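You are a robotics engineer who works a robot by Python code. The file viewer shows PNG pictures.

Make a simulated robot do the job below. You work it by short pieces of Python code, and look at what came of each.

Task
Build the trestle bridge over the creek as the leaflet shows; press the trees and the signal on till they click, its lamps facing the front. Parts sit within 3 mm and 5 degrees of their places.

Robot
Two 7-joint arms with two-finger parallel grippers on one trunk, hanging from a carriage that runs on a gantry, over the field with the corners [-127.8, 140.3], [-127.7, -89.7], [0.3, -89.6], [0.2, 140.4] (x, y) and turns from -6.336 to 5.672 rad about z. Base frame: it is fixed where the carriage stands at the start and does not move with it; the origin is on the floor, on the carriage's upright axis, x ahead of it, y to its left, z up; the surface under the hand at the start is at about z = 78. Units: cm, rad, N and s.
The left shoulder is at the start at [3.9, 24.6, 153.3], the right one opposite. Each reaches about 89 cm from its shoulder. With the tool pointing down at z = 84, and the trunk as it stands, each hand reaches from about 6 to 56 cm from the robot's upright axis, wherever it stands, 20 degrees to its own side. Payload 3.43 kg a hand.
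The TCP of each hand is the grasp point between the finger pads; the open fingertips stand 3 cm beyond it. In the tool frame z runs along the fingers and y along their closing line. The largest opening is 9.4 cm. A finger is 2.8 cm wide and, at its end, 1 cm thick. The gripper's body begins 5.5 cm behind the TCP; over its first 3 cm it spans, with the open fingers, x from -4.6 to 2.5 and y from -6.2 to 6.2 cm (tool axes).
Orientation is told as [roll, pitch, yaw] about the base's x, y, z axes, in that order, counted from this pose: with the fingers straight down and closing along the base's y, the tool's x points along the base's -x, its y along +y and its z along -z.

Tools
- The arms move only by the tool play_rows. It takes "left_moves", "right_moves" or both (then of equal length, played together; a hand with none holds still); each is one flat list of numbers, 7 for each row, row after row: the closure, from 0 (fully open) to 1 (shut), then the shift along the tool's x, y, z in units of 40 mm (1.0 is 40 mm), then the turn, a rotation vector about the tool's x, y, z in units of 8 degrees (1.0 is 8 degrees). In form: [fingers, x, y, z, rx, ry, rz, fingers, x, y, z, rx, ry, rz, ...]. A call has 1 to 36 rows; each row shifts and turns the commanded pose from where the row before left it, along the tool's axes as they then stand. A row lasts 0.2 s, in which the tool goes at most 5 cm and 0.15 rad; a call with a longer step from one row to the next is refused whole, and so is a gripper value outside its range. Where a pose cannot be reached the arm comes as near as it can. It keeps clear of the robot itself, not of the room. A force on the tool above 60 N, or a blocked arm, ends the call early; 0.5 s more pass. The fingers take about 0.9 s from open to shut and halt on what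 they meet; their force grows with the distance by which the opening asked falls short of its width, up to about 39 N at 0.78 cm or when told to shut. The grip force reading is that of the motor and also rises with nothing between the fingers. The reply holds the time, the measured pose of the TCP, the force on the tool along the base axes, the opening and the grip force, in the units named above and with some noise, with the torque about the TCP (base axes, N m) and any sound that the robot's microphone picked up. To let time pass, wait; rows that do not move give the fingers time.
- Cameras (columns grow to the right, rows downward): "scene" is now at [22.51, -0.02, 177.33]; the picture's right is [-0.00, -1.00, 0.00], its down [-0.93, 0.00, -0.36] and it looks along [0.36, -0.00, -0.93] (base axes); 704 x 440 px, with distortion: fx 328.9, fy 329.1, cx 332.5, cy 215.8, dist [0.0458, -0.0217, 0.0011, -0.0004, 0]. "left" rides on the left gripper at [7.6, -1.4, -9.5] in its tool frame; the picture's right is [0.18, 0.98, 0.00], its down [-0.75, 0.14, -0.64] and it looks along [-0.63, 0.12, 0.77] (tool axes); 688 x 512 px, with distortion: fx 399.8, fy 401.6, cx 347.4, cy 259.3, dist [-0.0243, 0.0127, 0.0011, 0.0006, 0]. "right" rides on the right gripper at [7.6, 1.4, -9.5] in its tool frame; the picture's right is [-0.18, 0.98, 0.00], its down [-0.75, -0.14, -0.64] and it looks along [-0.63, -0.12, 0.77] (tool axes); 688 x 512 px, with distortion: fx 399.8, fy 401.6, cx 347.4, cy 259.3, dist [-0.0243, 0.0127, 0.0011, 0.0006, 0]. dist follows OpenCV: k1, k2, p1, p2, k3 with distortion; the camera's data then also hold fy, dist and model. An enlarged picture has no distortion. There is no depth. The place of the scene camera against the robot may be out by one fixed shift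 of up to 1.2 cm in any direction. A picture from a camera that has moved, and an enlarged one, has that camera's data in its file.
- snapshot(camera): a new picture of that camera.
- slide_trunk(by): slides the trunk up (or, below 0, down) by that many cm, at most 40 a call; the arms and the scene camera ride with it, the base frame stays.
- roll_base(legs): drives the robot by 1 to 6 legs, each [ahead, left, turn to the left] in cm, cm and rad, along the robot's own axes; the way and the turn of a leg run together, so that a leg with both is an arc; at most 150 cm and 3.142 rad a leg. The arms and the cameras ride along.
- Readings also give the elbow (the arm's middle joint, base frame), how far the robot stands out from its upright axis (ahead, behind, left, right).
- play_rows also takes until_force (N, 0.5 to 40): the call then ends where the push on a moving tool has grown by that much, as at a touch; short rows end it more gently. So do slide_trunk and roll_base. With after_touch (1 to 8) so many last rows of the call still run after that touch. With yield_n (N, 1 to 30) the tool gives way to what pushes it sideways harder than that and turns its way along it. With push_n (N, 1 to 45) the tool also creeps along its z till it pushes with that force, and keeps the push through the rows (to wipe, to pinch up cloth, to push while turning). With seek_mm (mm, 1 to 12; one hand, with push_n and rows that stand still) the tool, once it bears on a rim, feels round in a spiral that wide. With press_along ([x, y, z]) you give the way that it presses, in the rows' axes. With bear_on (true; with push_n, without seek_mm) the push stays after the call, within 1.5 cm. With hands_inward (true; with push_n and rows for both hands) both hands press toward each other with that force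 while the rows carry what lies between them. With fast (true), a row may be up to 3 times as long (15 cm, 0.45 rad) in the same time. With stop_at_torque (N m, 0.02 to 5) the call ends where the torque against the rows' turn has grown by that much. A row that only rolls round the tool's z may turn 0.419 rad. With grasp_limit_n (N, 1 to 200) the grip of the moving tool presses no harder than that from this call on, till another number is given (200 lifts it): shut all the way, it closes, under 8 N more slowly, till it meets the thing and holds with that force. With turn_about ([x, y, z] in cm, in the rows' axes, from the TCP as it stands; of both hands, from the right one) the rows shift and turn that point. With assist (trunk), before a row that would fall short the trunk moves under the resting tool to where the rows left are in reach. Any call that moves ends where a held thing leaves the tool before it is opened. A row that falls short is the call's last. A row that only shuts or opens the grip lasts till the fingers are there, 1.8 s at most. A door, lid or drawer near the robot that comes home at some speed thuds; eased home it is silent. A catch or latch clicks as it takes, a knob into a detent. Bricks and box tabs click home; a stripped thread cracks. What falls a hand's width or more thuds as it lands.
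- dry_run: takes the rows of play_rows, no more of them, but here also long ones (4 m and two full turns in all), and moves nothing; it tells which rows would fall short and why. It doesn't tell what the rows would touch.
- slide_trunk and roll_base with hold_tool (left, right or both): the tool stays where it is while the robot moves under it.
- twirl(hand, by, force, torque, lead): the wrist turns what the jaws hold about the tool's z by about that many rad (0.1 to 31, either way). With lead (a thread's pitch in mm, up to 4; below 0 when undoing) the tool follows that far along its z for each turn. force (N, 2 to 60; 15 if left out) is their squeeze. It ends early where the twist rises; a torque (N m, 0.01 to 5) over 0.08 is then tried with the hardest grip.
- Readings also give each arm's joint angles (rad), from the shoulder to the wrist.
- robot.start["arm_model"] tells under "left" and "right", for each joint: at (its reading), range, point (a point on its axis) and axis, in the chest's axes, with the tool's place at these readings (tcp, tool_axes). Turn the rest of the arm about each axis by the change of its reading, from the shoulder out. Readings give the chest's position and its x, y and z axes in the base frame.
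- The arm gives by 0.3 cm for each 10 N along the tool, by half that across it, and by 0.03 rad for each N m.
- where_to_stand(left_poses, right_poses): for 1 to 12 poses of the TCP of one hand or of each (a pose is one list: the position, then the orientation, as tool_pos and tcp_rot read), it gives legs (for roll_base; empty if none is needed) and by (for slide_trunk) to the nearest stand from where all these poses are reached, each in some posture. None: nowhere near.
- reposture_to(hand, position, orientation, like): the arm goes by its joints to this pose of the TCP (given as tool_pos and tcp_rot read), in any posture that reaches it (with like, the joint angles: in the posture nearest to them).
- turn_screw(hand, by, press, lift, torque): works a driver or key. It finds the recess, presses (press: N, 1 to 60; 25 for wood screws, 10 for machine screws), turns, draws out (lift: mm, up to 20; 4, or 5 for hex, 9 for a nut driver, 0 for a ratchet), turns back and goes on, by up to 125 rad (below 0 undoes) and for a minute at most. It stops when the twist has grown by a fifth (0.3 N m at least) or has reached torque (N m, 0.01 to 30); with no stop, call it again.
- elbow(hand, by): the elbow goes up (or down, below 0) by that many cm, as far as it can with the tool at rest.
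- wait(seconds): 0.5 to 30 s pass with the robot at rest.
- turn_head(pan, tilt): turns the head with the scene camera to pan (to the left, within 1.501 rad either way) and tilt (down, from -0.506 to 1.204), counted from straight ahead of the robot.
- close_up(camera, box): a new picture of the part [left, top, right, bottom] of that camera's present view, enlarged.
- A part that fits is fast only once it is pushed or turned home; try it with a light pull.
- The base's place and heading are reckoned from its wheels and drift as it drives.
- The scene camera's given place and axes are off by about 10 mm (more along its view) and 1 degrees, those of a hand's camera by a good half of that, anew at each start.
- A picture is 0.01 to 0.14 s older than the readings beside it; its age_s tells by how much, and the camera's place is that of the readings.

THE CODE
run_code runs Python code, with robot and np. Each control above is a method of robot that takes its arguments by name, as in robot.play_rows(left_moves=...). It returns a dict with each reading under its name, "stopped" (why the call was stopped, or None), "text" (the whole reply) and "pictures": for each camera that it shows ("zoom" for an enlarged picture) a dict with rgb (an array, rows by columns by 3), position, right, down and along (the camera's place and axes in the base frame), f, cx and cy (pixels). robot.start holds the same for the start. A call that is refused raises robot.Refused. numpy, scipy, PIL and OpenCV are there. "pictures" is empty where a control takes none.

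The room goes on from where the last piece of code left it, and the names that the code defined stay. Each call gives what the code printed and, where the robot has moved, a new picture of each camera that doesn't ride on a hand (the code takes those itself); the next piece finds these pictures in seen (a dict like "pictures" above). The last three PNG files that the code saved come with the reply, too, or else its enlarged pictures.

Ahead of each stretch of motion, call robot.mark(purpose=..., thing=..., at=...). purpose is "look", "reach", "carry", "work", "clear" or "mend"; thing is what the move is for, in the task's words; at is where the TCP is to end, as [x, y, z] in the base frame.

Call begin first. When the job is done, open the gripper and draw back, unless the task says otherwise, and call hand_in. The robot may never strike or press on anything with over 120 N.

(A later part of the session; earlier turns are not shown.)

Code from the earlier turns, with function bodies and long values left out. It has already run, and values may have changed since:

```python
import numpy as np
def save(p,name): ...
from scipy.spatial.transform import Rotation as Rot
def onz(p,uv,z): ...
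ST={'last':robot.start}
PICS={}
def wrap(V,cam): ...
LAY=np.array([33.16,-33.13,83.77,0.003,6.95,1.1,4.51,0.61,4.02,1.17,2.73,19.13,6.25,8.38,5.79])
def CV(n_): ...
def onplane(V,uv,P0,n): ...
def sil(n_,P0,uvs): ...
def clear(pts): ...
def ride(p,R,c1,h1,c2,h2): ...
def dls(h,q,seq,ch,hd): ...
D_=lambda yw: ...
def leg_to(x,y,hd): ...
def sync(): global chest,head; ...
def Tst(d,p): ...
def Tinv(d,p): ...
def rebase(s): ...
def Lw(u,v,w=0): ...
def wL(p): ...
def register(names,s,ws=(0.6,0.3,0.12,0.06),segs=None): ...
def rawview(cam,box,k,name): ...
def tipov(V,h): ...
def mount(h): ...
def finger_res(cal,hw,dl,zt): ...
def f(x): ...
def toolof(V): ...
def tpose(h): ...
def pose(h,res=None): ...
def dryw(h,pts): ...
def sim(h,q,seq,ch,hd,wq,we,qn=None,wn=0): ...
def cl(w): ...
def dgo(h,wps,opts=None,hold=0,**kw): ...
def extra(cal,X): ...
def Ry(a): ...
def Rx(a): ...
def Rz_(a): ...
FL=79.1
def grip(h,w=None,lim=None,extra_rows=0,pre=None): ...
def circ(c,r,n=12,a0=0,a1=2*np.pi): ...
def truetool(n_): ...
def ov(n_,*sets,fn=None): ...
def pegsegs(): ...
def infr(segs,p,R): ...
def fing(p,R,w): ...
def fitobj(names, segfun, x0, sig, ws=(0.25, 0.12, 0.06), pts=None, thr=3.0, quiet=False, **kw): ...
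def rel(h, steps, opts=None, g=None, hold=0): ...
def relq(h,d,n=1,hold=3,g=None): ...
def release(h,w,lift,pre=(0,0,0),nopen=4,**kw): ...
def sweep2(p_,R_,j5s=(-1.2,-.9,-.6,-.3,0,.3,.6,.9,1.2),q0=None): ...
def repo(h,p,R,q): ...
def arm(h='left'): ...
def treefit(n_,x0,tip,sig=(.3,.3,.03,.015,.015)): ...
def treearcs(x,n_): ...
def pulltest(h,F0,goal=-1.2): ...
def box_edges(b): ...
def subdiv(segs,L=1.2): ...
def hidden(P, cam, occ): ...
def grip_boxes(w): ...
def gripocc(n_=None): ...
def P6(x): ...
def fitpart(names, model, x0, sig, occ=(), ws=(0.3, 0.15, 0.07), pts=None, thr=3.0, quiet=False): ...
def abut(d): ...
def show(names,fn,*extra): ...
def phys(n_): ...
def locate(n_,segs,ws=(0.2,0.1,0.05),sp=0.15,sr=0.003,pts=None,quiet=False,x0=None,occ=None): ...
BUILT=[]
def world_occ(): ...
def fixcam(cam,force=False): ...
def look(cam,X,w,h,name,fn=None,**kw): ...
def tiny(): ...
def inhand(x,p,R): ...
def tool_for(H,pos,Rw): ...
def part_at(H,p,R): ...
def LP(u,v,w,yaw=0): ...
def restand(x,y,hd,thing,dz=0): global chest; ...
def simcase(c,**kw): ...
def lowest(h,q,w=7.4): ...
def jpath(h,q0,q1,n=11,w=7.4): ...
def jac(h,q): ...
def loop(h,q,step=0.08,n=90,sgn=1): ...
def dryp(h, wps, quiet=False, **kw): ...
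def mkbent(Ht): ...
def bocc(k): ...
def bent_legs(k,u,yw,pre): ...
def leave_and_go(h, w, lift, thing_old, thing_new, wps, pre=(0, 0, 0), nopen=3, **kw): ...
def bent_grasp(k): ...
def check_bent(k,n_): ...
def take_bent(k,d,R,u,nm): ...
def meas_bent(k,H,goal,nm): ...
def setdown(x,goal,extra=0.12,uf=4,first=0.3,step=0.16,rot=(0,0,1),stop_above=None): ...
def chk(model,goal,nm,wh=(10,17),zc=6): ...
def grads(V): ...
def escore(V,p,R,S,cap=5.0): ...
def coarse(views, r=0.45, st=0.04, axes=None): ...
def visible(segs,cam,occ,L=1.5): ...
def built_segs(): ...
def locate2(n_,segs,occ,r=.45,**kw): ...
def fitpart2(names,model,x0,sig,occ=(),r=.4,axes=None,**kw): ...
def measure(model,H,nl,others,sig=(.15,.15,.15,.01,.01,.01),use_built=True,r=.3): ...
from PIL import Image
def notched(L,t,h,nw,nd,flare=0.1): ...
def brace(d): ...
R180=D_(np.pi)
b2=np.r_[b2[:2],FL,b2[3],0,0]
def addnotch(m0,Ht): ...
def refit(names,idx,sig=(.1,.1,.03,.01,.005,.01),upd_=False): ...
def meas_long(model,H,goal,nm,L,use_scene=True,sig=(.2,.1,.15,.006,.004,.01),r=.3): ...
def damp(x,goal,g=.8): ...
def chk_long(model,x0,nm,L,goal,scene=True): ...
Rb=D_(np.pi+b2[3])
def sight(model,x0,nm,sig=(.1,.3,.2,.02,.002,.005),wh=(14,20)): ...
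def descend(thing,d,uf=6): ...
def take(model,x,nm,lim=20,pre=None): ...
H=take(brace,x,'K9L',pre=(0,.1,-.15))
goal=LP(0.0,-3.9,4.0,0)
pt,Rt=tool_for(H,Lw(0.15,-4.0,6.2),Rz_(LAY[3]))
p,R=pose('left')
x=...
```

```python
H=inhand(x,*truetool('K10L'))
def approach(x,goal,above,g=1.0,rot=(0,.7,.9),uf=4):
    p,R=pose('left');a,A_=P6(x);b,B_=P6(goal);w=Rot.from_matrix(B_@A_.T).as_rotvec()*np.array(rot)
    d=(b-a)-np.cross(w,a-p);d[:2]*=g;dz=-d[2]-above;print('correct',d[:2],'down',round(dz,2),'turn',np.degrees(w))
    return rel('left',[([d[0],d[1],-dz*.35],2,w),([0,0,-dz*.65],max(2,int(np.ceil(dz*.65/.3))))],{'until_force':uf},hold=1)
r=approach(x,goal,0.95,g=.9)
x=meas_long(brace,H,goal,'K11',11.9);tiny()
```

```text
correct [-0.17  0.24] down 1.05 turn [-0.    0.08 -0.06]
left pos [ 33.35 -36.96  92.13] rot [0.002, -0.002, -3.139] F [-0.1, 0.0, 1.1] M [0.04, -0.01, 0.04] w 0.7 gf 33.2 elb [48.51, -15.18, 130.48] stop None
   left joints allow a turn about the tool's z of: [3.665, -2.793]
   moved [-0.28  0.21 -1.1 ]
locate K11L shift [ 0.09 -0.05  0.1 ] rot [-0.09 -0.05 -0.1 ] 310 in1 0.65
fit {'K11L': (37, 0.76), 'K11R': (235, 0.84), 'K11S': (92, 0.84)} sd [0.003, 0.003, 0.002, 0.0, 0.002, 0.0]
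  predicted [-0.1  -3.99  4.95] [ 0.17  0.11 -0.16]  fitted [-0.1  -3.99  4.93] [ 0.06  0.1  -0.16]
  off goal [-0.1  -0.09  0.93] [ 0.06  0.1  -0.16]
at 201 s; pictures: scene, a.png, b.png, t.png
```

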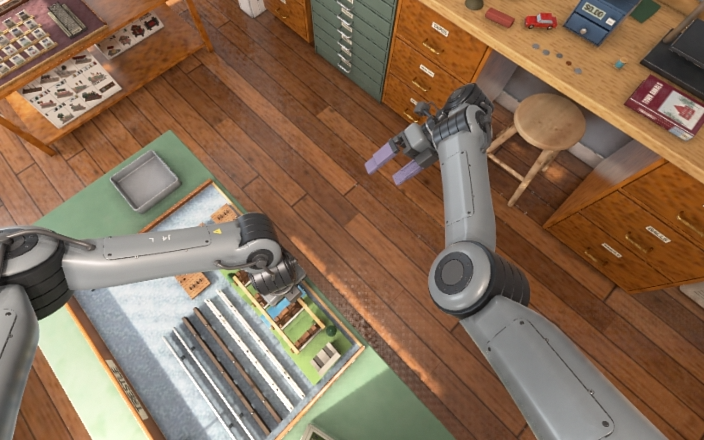

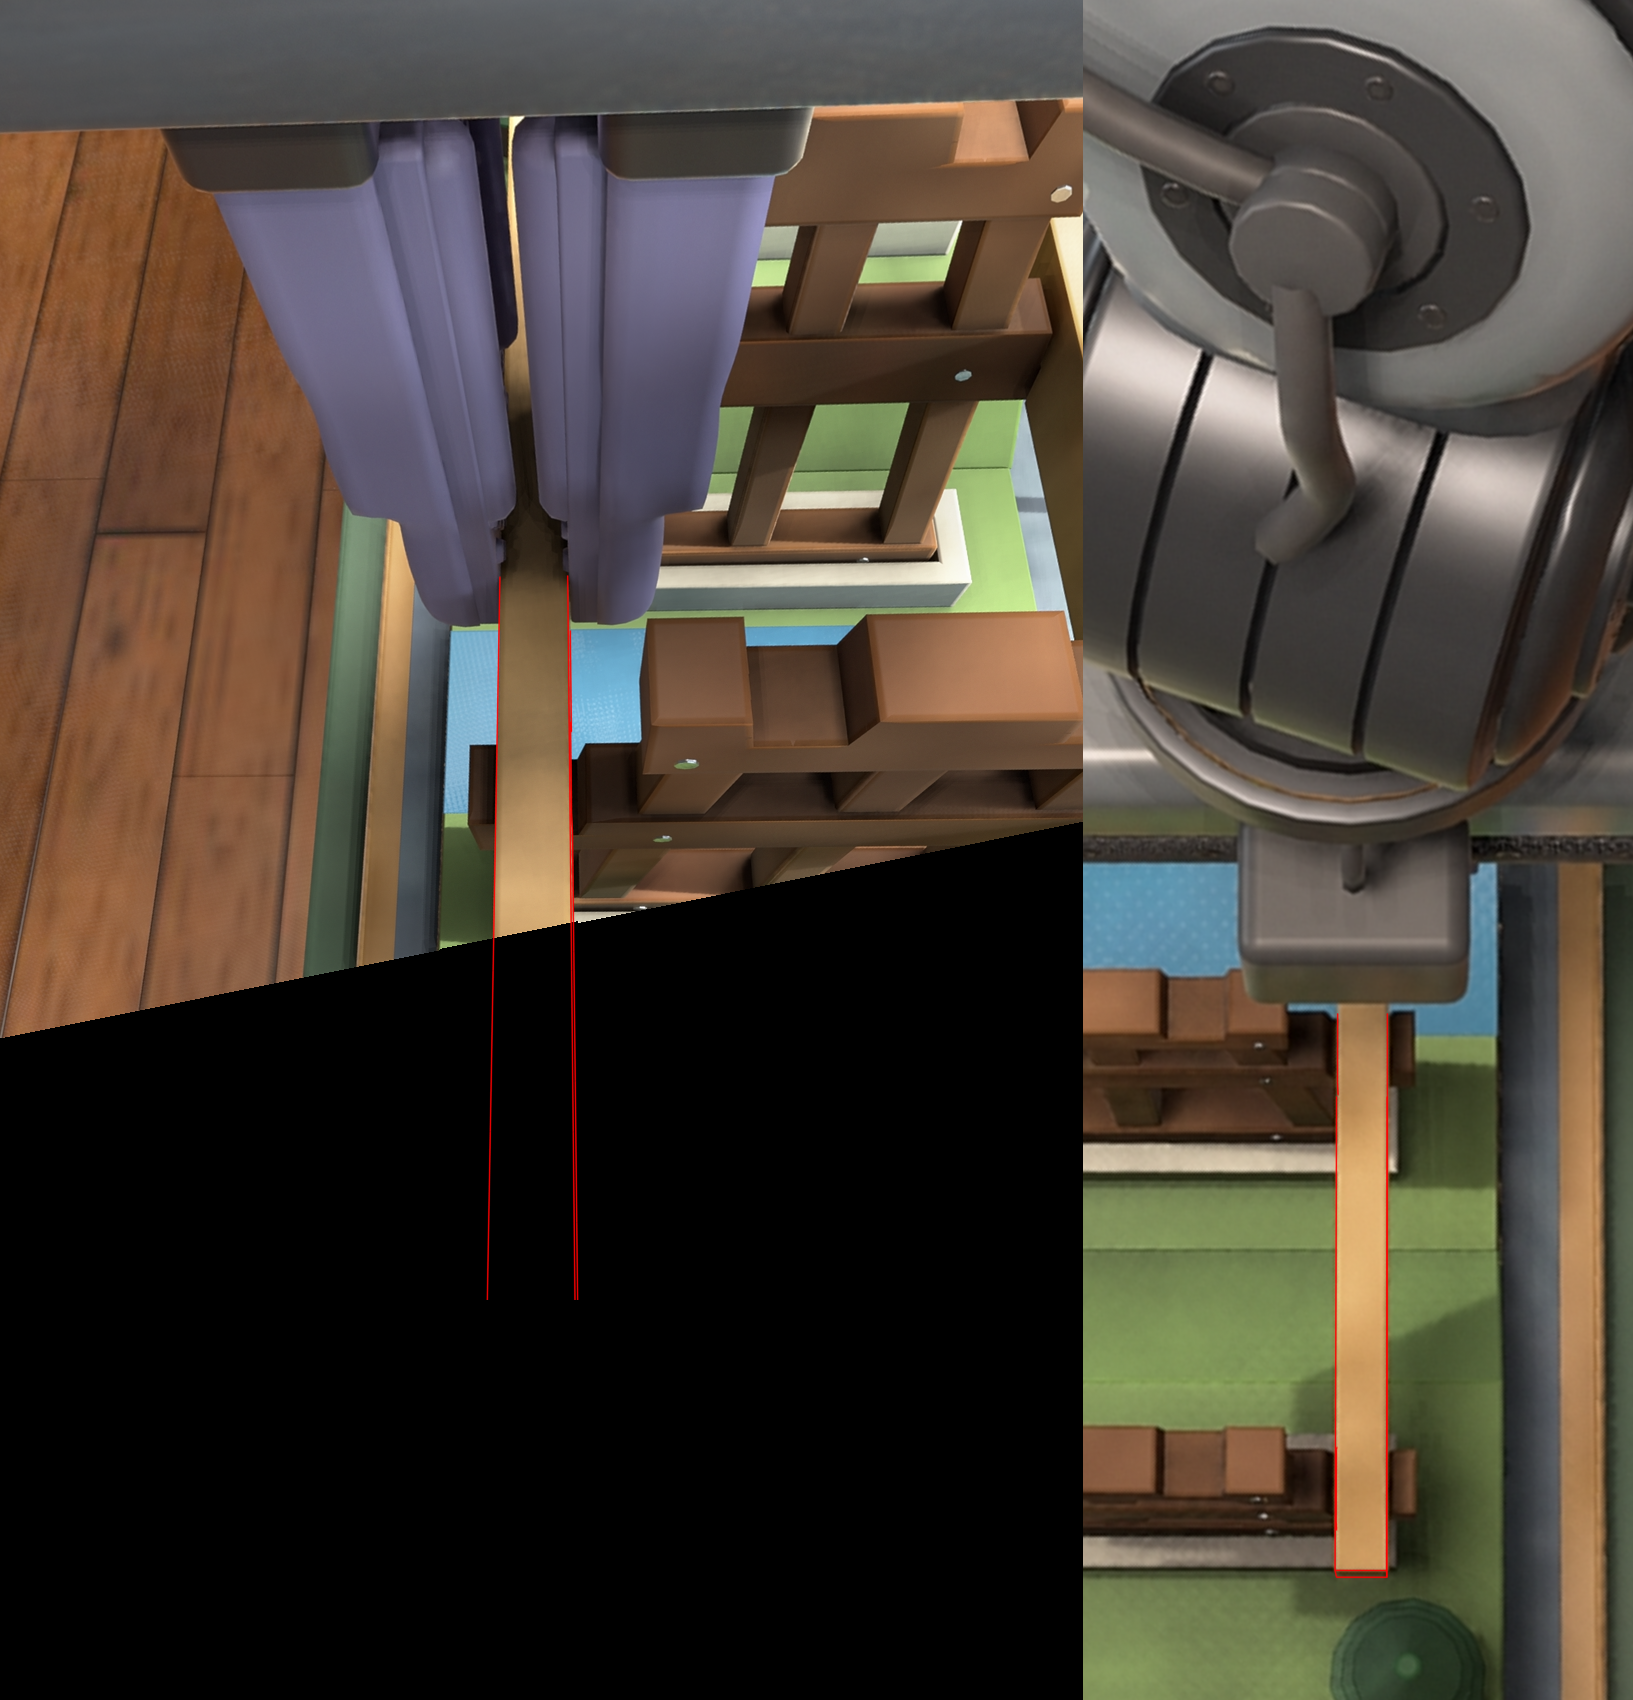

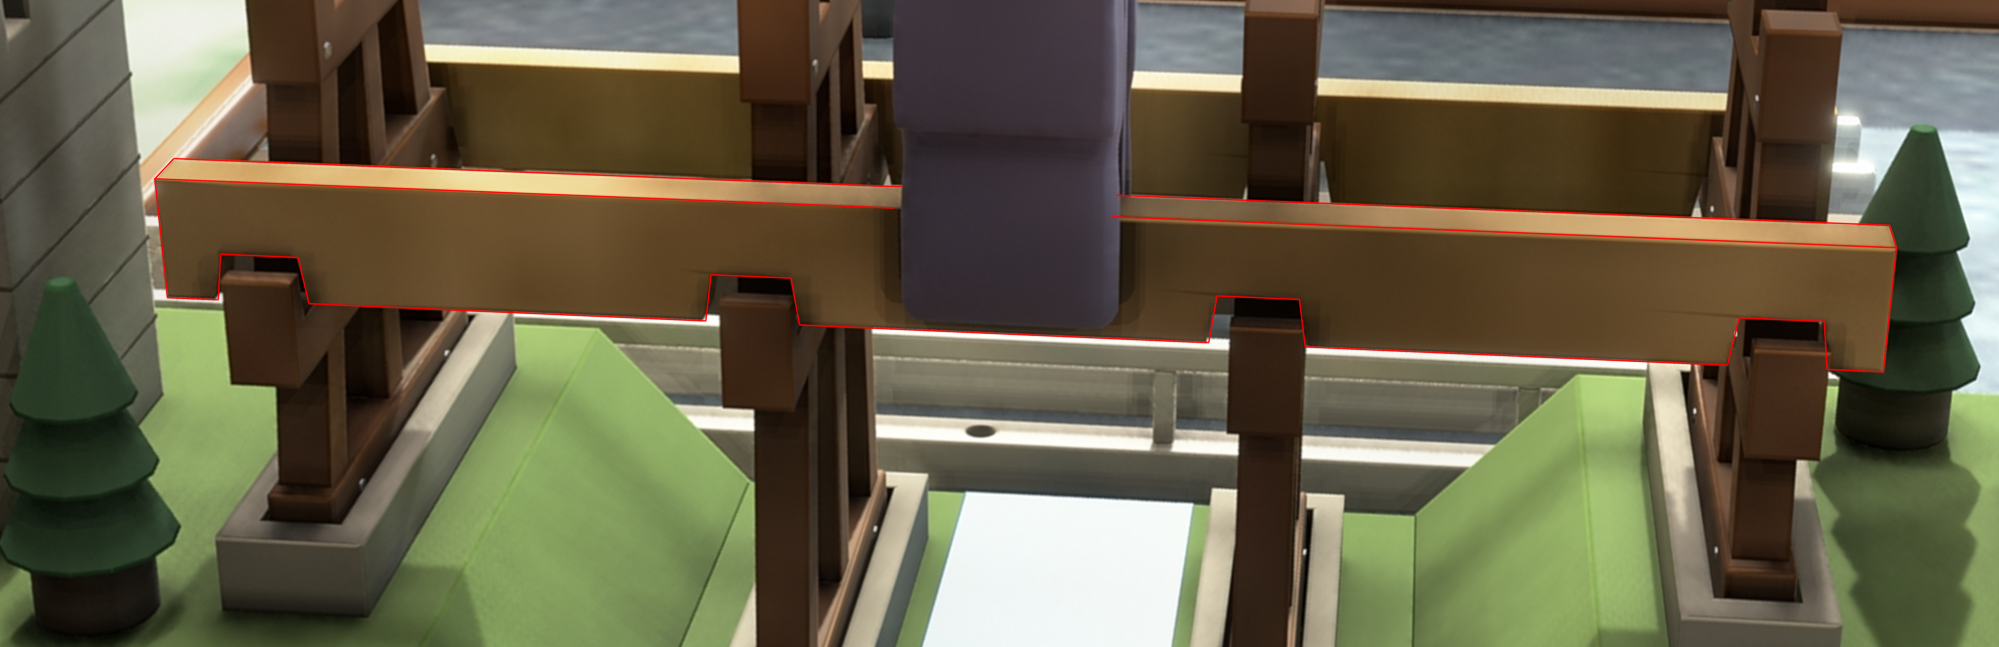

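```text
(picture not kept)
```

```python
r=setdown(x,goal,uf=4,first=.1,rot=(0,.7,.9))
x=chk_long(brace,part_at(H,*pose('left')),'K12',11.9,goal)
def pinseg(u,v,z,r=.25,h=.55,ht=.85,rt=.12):
    return [([u+a*r,v,z],[u+a*r,v,z+h]) for a in(-1,1)]+[([u-rt,v,z+ht],[u+rt,v,z+ht])]
STD=[17.5,.4,1.6,.56,.7]
def stringer(d):
    d=d if len(d) else STD;ed,bx=notched(*d)
    for u in(-11.6,0,11.6):ed+=pinseg(u,0,d[2])
    return ed,bx
nm=['SLP','RLP','M0','S4']
oc=[(np.zeros(3),np.eye(3),[(14,48.5,-19.7,-19.1,81.4,82),(14,48.5,-23.3,-22.7,81.4,82),(14,49.1,-16.3,-15.4,FL,80.7)],0)]
sg=[.2,.2,.05,.02,.002,.003]
s1=fitpart(nm,stringer,[31.58,-12.4,FL,-0.004,0,0]+STD,sg+[.1,.05,.1,.1,.1],ws=(.2,.1,.05),occ=oc+world_occ()[:2]);print(s1)
oc[0][2].pop()
s2=fitpart(nm,stringer,[31.58,-15.8,FL,-0.004,0,0]+STD,sg+[.1,.05,.1,.1,.1],ws=(.2,.1,.05),occ=oc+world_occ()[:2]);print(s2)
show(['RLP'],'a.png')
```

```text
correct [0.11 0.09] down 0.93 turn [-0.    0.11 -0.05]
left pos [ 33.39 -36.92  91.03] rot [0.002, -0.003, -3.139] F [0.3, 0.3, 0.4] M [-0.02, 0.07, -0.02] w 0.7 gf 33.2 elb [48.0, -15.07, 130.16] stop None
   left joints allow a turn about the tool's z of: [3.665, -2.967]
   moved [ 0.01  0.15 -0.8 ]
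locate fix_right shift [0.   0.01 0.  ] rot [-0. -0. -0.] 317 in1 0.84
locate fix_scene shift [-0.    0.   -0.02] rot [ 0.    0.   -0.01] 241 in1 0.98
fit {'K12R': (201, 0.83), 'K12S': (92, 0.86)} sd [0.004, 0.009, 0.004, 0.001, 0.003, 0.0]
off goal [-0.04 -0.01  0.02] [ 0.08  0.19 -0.06]
fit {'SLP': (335, 0.94), 'RLP': (218, 0.97), 'M0': (203, 0.77), 'S4': (310, 0.94)} sd [0.005, 0.004, 0.014, 0.0, 0.002, 0.0, 0.007, 0.002, 0.014, 0.009, 0.015]
[ 31.56 -12.43  79.04  -0.    -0.    -0.    17.52   0.39   1.88   0.56   0.81]
fit {'SLP': (324, 0.68), 'RLP': (151, 0.85), 'M0': (195, 0.29), 'S4': (314, 0.44)} sd [0.005, 0.004, 0.014, 0.0, 0.002, 0.0, 0.008, 0.002, 0.014, 0.007, 0.016]
[ 31.59 -15.74  78.82  -0.    -0.01  -0.    17.58   0.39   1.75   0.51   0.94]
at 203 s; pictures: scene, b.png, a.png
```

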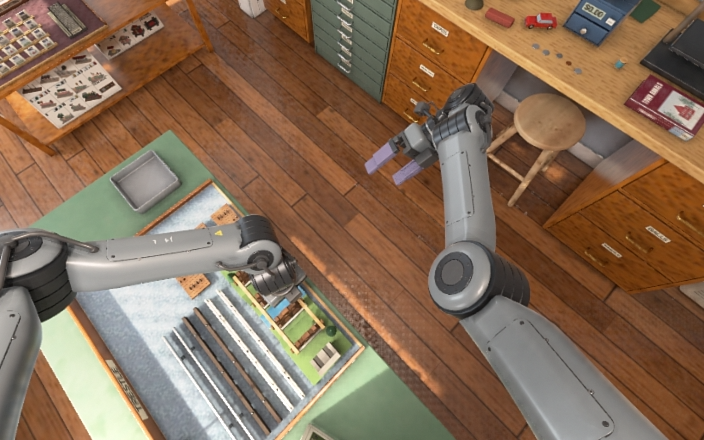

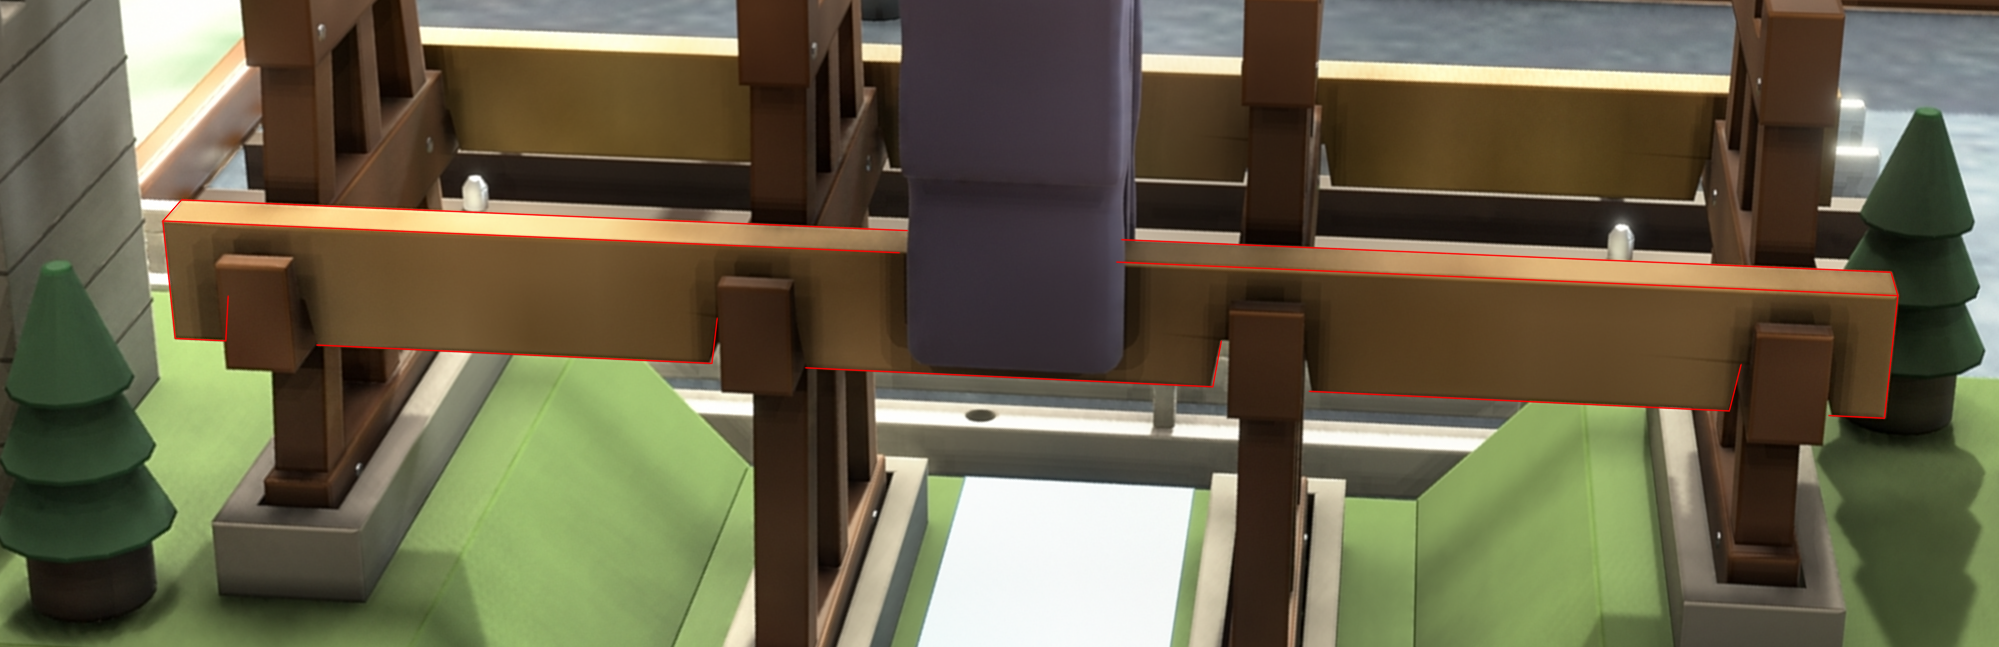

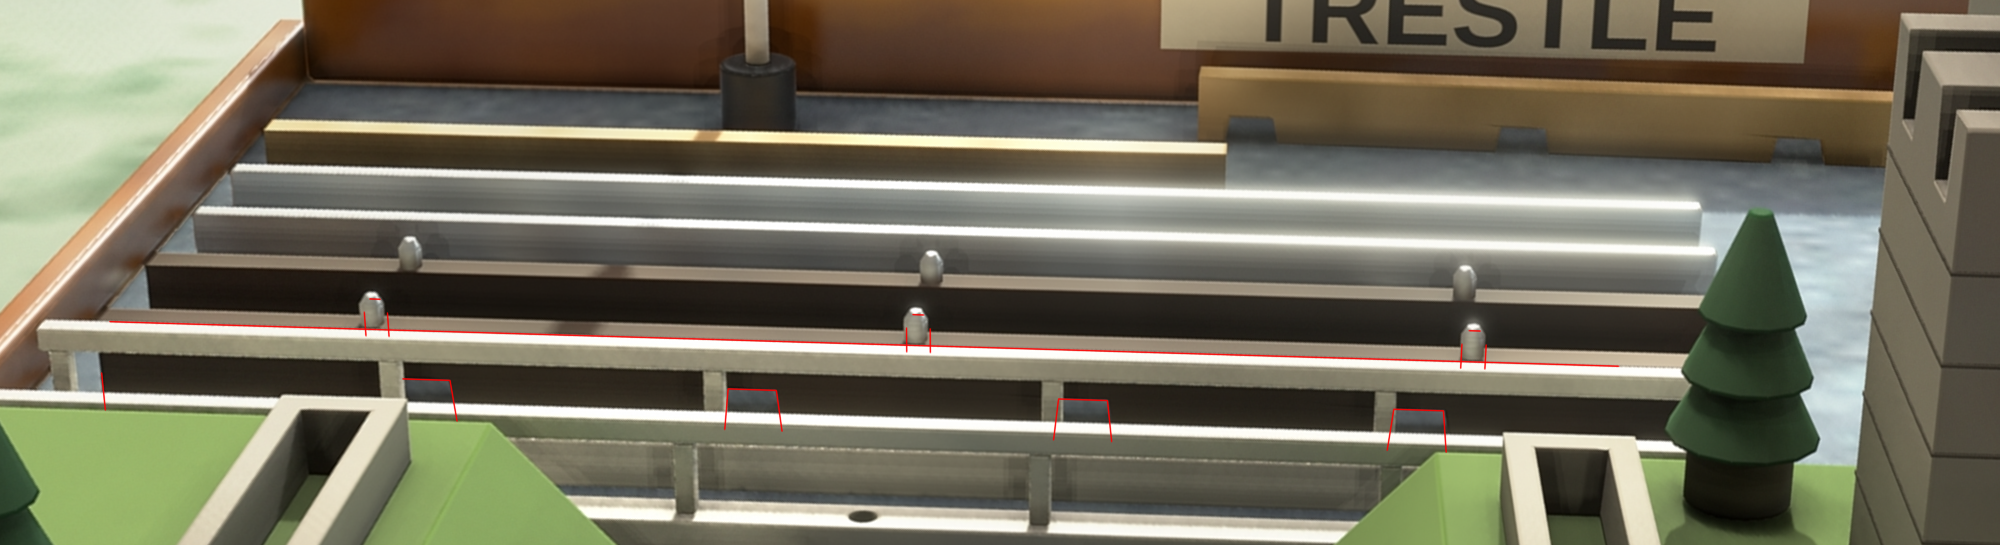

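```python
BUILT.append((np.r_[0,-3.9,4.0,0,0,0],brace))
def pinseg(u,v,z,r=.25,h=.42,ht=.7,rt=.1):
    return [([u+a*r,v,z],[u+a*r,v,z+h]) for a in(-1,1)]+[([u-rt,v,z+ht],[u+rt,v,z+ht])]
STD=[17.5,.4,1.8,.56,.7]
s2=fitpart(nm,stringer,[31.55,-15.83,FL,-0.004,0,0]+STD,sg+[.1,.05,.02,.1,.1],ws=(.12,.08,.05),occ=oc+world_occ()[:2]);print(s2)
s1=np.r_[s1[:2],FL,s1[3],0,0];s2=np.r_[s2[:2],FL,s2[3],0,0]
look('right',Lw(16.8,0,9.3),7,7,'Rab1',px=900);look('right',Lw(-16.8,0,9.3),7,7,'Rab2',px=900)
ims=[ov(n_,np.concatenate(built_segs())) for n_ in('Rab2','Rab1')]
Image.fromarray(np.vstack([np.hstack([PICS['Rab2']['rgb'],PICS['Rab1']['rgb']]),np.hstack(ims)])).save('a.png')
```

```text
fit {'SLP': (317, 0.98), 'RLP': (231, 0.97), 'M0': (200, 0.62), 'S4': (312, 0.98)} sd [0.005, 0.003, 0.012, 0.0, 0.002, 0.0, 0.008, 0.002, 0.012, 0.008, 0.014]
[ 31.56 -15.83  79.06  -0.    -0.01  -0.    17.52   0.39   1.86   0.56   0.74]
at 203 s; pictures: a.png
```

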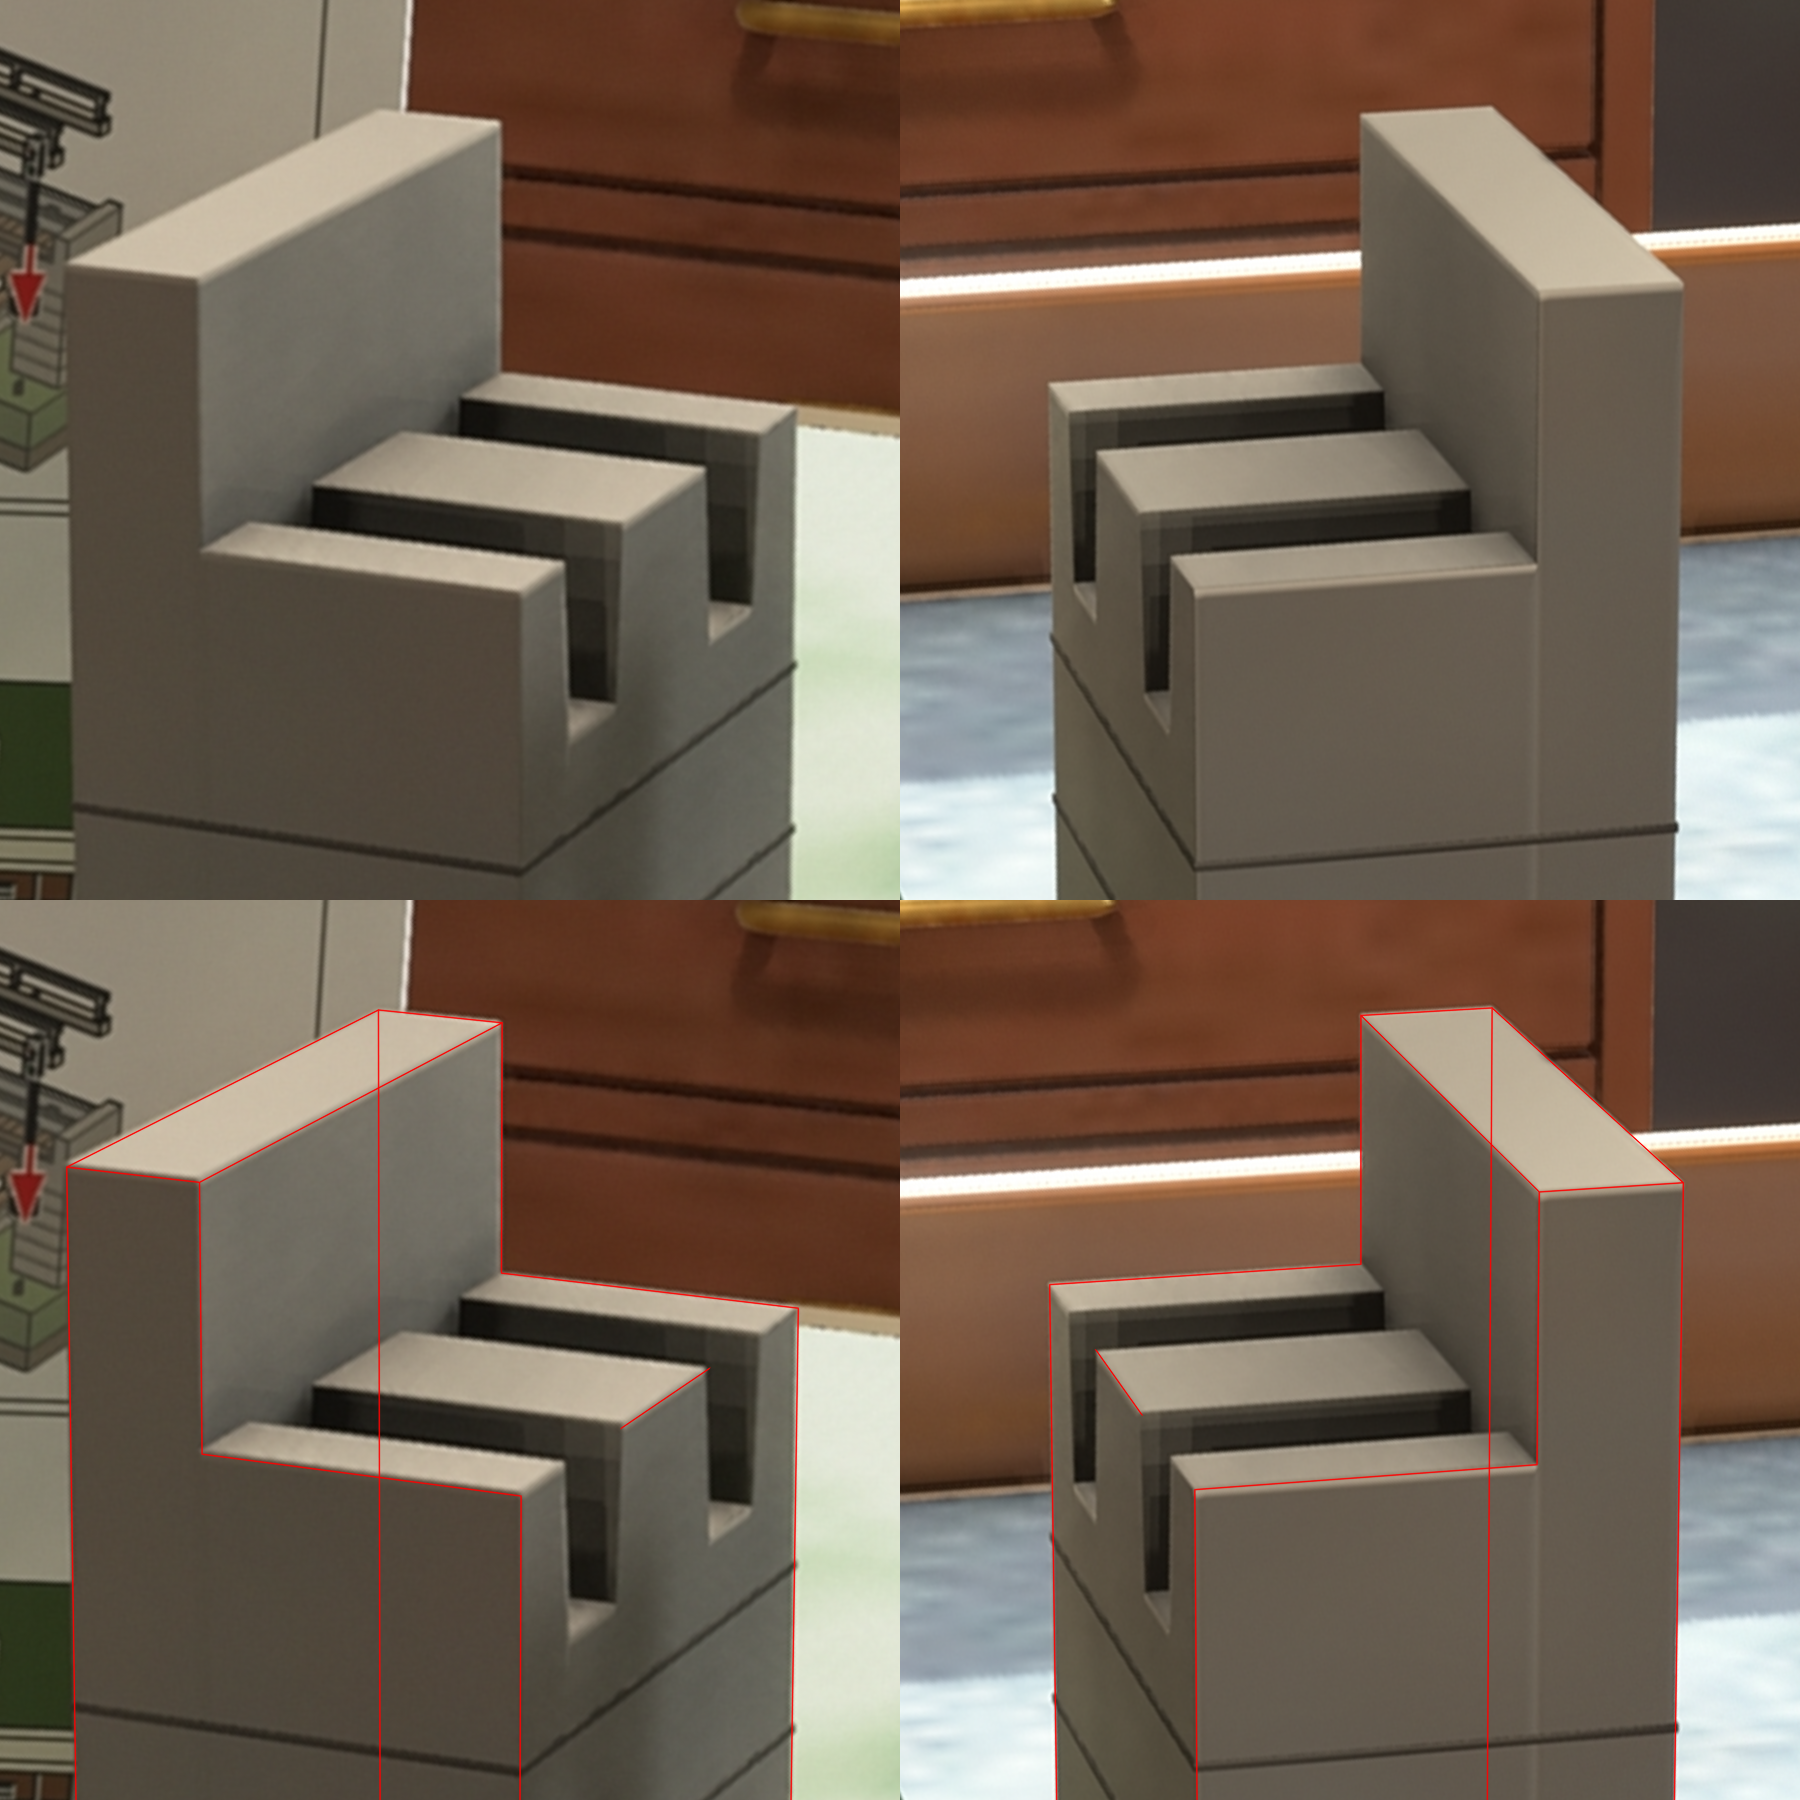

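```python
s2=np.r_[s2[:2],FL,s2[3],0,0];Rb=D_(np.pi+s2[3]);p,R=pose('left')
r=leave_and_go('left',2.2,7.0,'brace','stringer',[((32.5,-24,97.5),R180,cl(2.2)),((s2[0],s2[1]-.3,90),Rb,cl(2.2)),((s2[0],s2[1],86.5),Rb,cl(2.2))],blend=3,nopen=2)
x,p,R=sight(stringer,s2,'T1L')
look('right',Lw(0,0,5),42,18,'RBR',px=2000);look('scene',Lw(0,0,5),16,42,'SBR',px=1800)
refit(['SBR','RBR'],range(len(BUILT)),upd_=True)
```

```text
left pos [ 31.74 -15.82  86.27] rot [-0.001, -0.002, 3.134] F [-0.5, 0.6, -0.1] M [0.03, 0.0, 0.01] w 2.19 gf 0.2 elb [48.31, 1.92, 130.69] stop None
   left joints allow a turn about the tool's z of: [3.142, -3.316]
   q [0.853, 0.976, -2.042, 1.97, -0.6, -0.721, -0.112] card clearance 22.1 tool [ 31.88 -15.89  86.42] chest z 145.77
fit {'T1L': (131, 0.92)} sd [0.1, 0.003, 0.09, 0.001, 0.002, 0.005]
part - tool [-0.36  0.05 -7.97] yaw diff 0.21 seen - known [-0.03 -0.01 -0.65]
locate fix_scene shift [ 0.01  0.01 -0.07] rot [0.   0.01 0.02] 347 in1 0.99
0 [16.83  0.01 -0.01] [-0.24 -0.07  0.04] top [16.84  0.02 11.29]
1 [-16.88  -0.01  -0.01] [180.26  -0.26  -0.3 ] top [-16.82  -0.06  11.29]
2 [-3.49 -0.02 -2.8 ] [ 0.16 -0.    0.02] top [-3.48 -0.02  9.2 ]
3 [-10.51  -0.04   0.  ] [-0.4   0.07  0.12] top [-10.49  -0.05   9.2 ]
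4 [ 3.52 -0.02 -2.8 ] [ 0.23  0.12 -0.03] top [ 3.52 -0.04  9.2 ]
5 [10.55  0.02 -0.01] [-0.12 -0.07 -0.11] top [10.54  0.03  9.19]
6 [0.01 3.88 3.99] [0.17 0.07 0.01] top [0.01 3.87 5.79]
7 [-0.03 -3.91  3.99] [0.08 0.2  0.03] top [-0.03 -3.91  5.79]
at 207 s; pictures: scene, a.png
```

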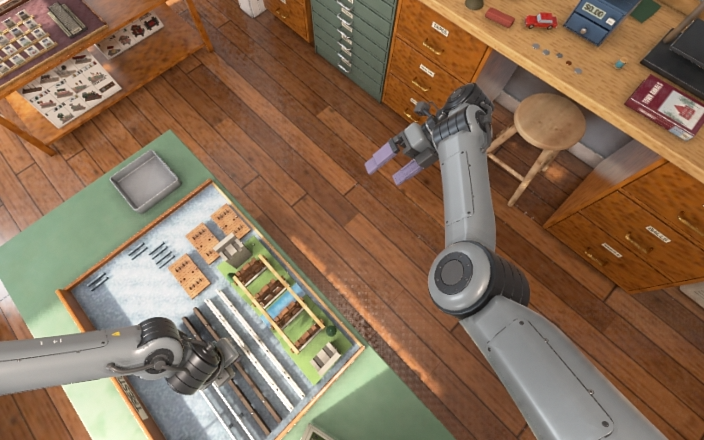

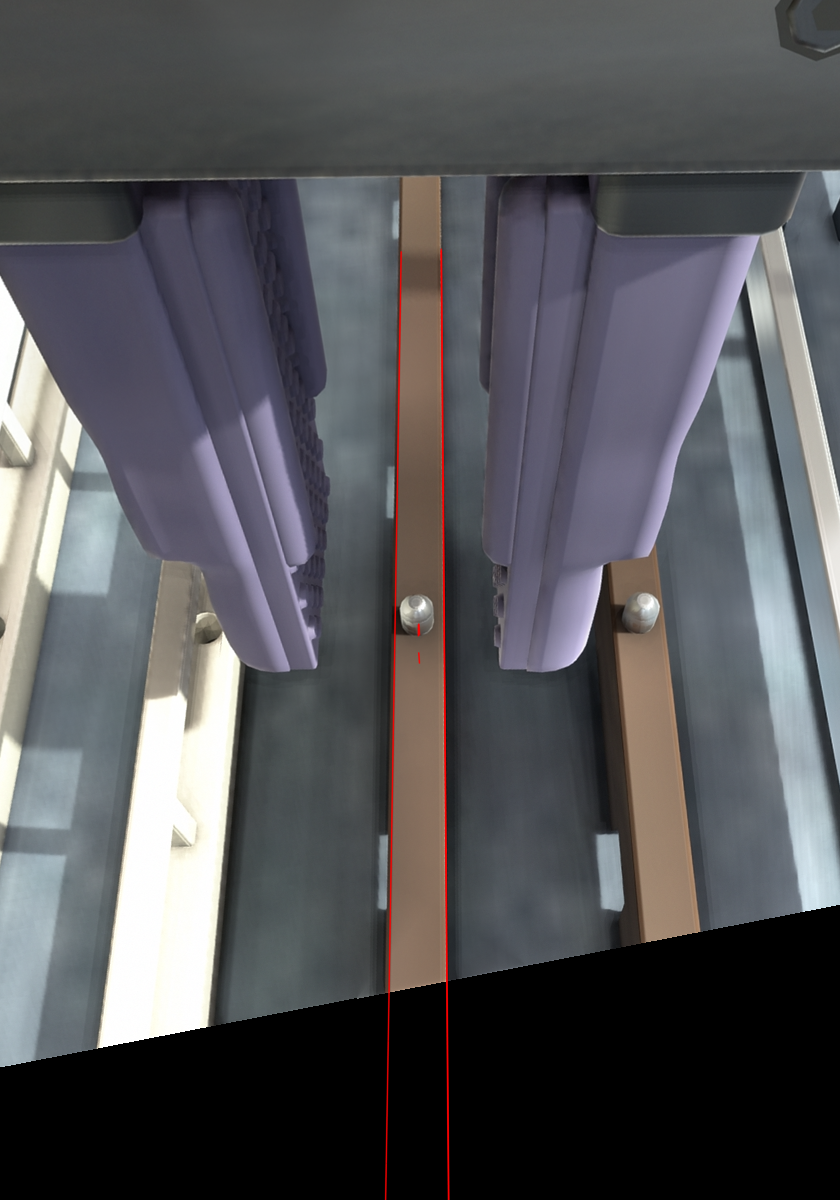

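```python
pp=onz(CV('T1L'),[(415,602)],81.6+0.1);print(pp,pp-p)
r=descend('stringer',np.array([-0.2,0.05,-3.7]))
x,p,R=sight(stringer,s2+[0,0,.1,0,0,0],'T2L',sig=(.01,.3,.01,.02,.002,.005),wh=(10,14))
look('right',s2[:3]+[0,0,2],14,8,'T2R',px=1100);save(PICS['T2R'],'b.png')
```

```text
[ 31.43 -15.86  81.7 ] [-0.46  0.03 -4.72]
left pos [ 31.48 -15.88  82.69] rot [-0.001, -0.002, 3.134] F [-0.3, 0.1, 0.2] M [0.01, 0.0, 0.03] w 2.19 gf 0.1 elb [47.44, 0.83, 128.58] stop None
   left joints allow a turn about the tool's z of: [3.142, -5.76]
   moved [-0.35 -0.04 -3.63]
fit {'T2L': (101, 0.95)} sd [0.01, 0.002, 0.01, 0.0, 0.001, 0.005]
part - tool [-0.02  0.12 -3.59] yaw diff 0.22 seen - known [-0.04  0.02  0.  ]
at 209 s; pictures: scene, a.png, b.png
```

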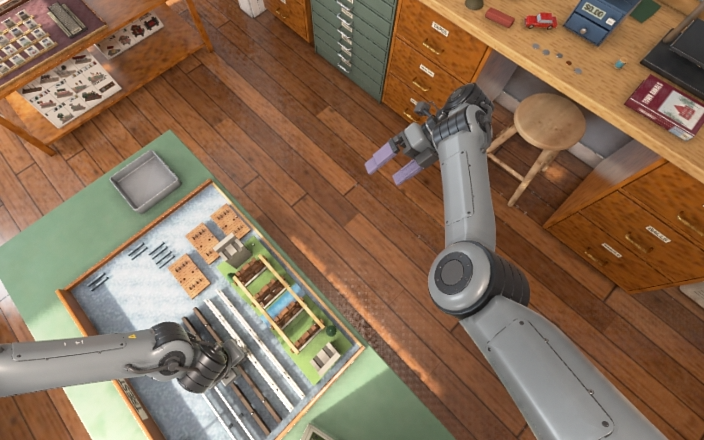

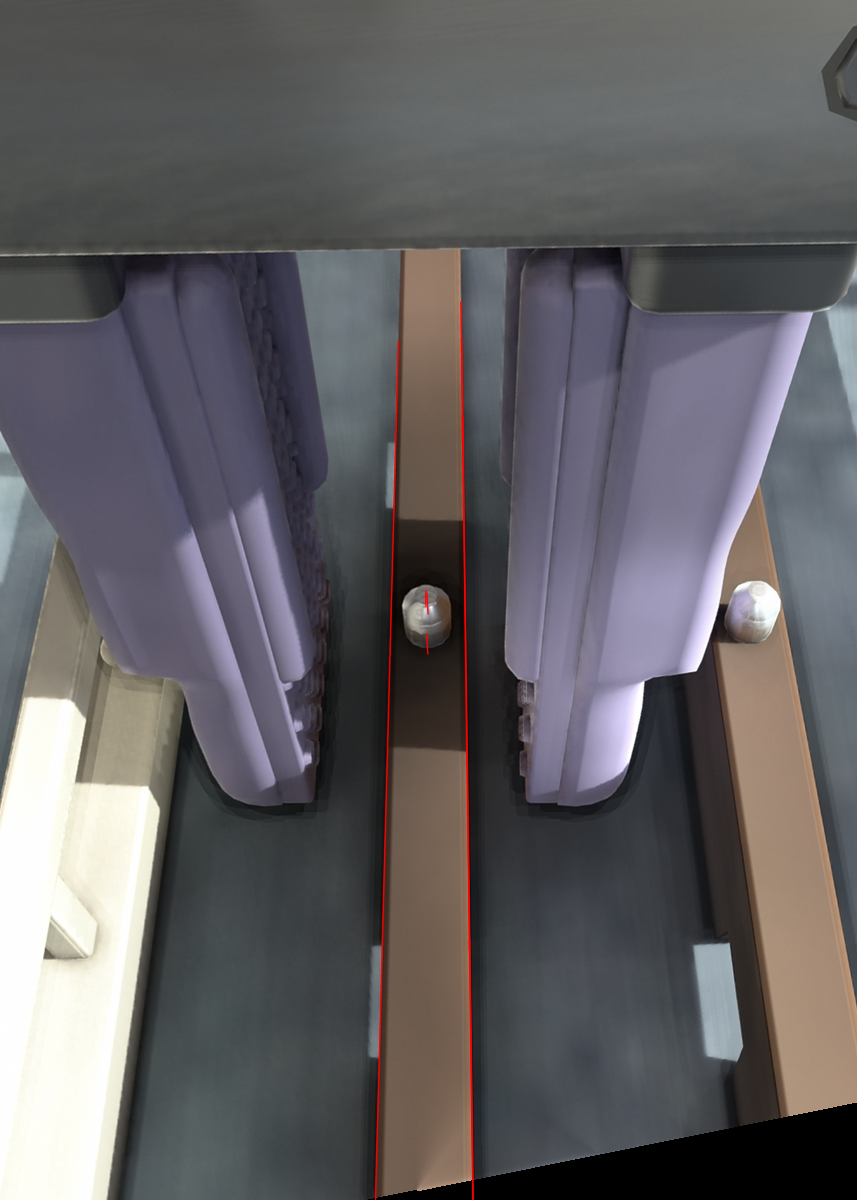

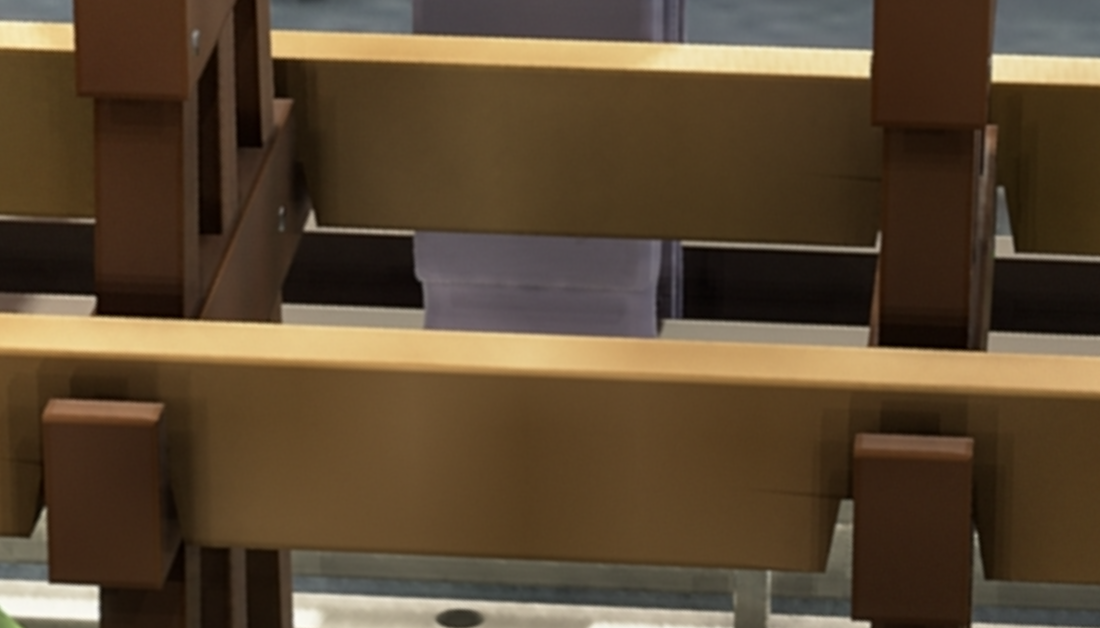

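```python
H=take(stringer,x,'T3L',pre=(0,.1,-.12),lim=25)
goal=LP(0.005,1.39,7.8,0)
pt,Rt=tool_for(H,Lw(0.1,1.45,12.5),Rz_(LAY[3]));p,R=pose('left')
if 0.5<ST['last']['left_grip_width']<0.9:
    robot.mark(purpose='carry',thing='stringer',at=(pt-[0,0,4.7]).tolist())
    r=dgo('left',[(p+[0,0,7],R,1),((pt[0],-23,pt[2]+1.2),Rt,1),(pt+[0,0,1.2],Rt,1),(pt,Rt,1)],hold=2,blend=3)
    x=meas_long(stringer,H,goal,'T4',17.5)
```

```text
left pos [ 31.44 -15.75  82.6 ] rot [-0.002, -0.002, 3.134] F [-0.3, -0.1, 0.2] M [0.03, 0.01, -0.01] w 0.7 gf 33.3 elb [47.23, 0.83, 128.36] stop None
   left joints allow a turn about the tool's z of: [3.142, -5.76]
fit {'T3L': (39, 0.82)} sd [0.01, 0.009, 0.01, 0.002, 0.002, 0.002]
in hand [ 0.13 -0.01  3.27] [179.96   0.    -0.05]
left pos [ 33.39 -31.45  99.31] rot [-0.002, -0.002, 3.134] F [0.2, 0.4, 0.3] M [0.02, 0.04, -0.01] w 0.66 gf 32.8 elb [51.19, -11.18, 135.52] stop None
   left joints allow a turn about the tool's z of: [3.665, -2.443]
locate fix_scene shift [-0.02 -0.    0.13] rot [ 0.   -0.02 -0.01] 249 in1 0.98
locate T4L shift [ 0.07 -0.07  0.09] rot [-0.01 -0.1   0.04] 431 in1 0.83
fit {'T4L': (41, 0.78), 'T4R': (326, 0.96), 'T4S': (125, 0.85)} sd [0.004, 0.003, 0.002, 0.0, 0.002, 0.0]
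  predicted [ 0.37  1.44 12.53] [-0.23  0.07 -0.09]  fitted [ 0.07  1.45 12.41] [-0.52  0.02  0.04]
  off goal [0.07 0.06 4.61] [-0.52  0.02  0.04]
at 213 s; pictures: scene, a.png, b.png
```

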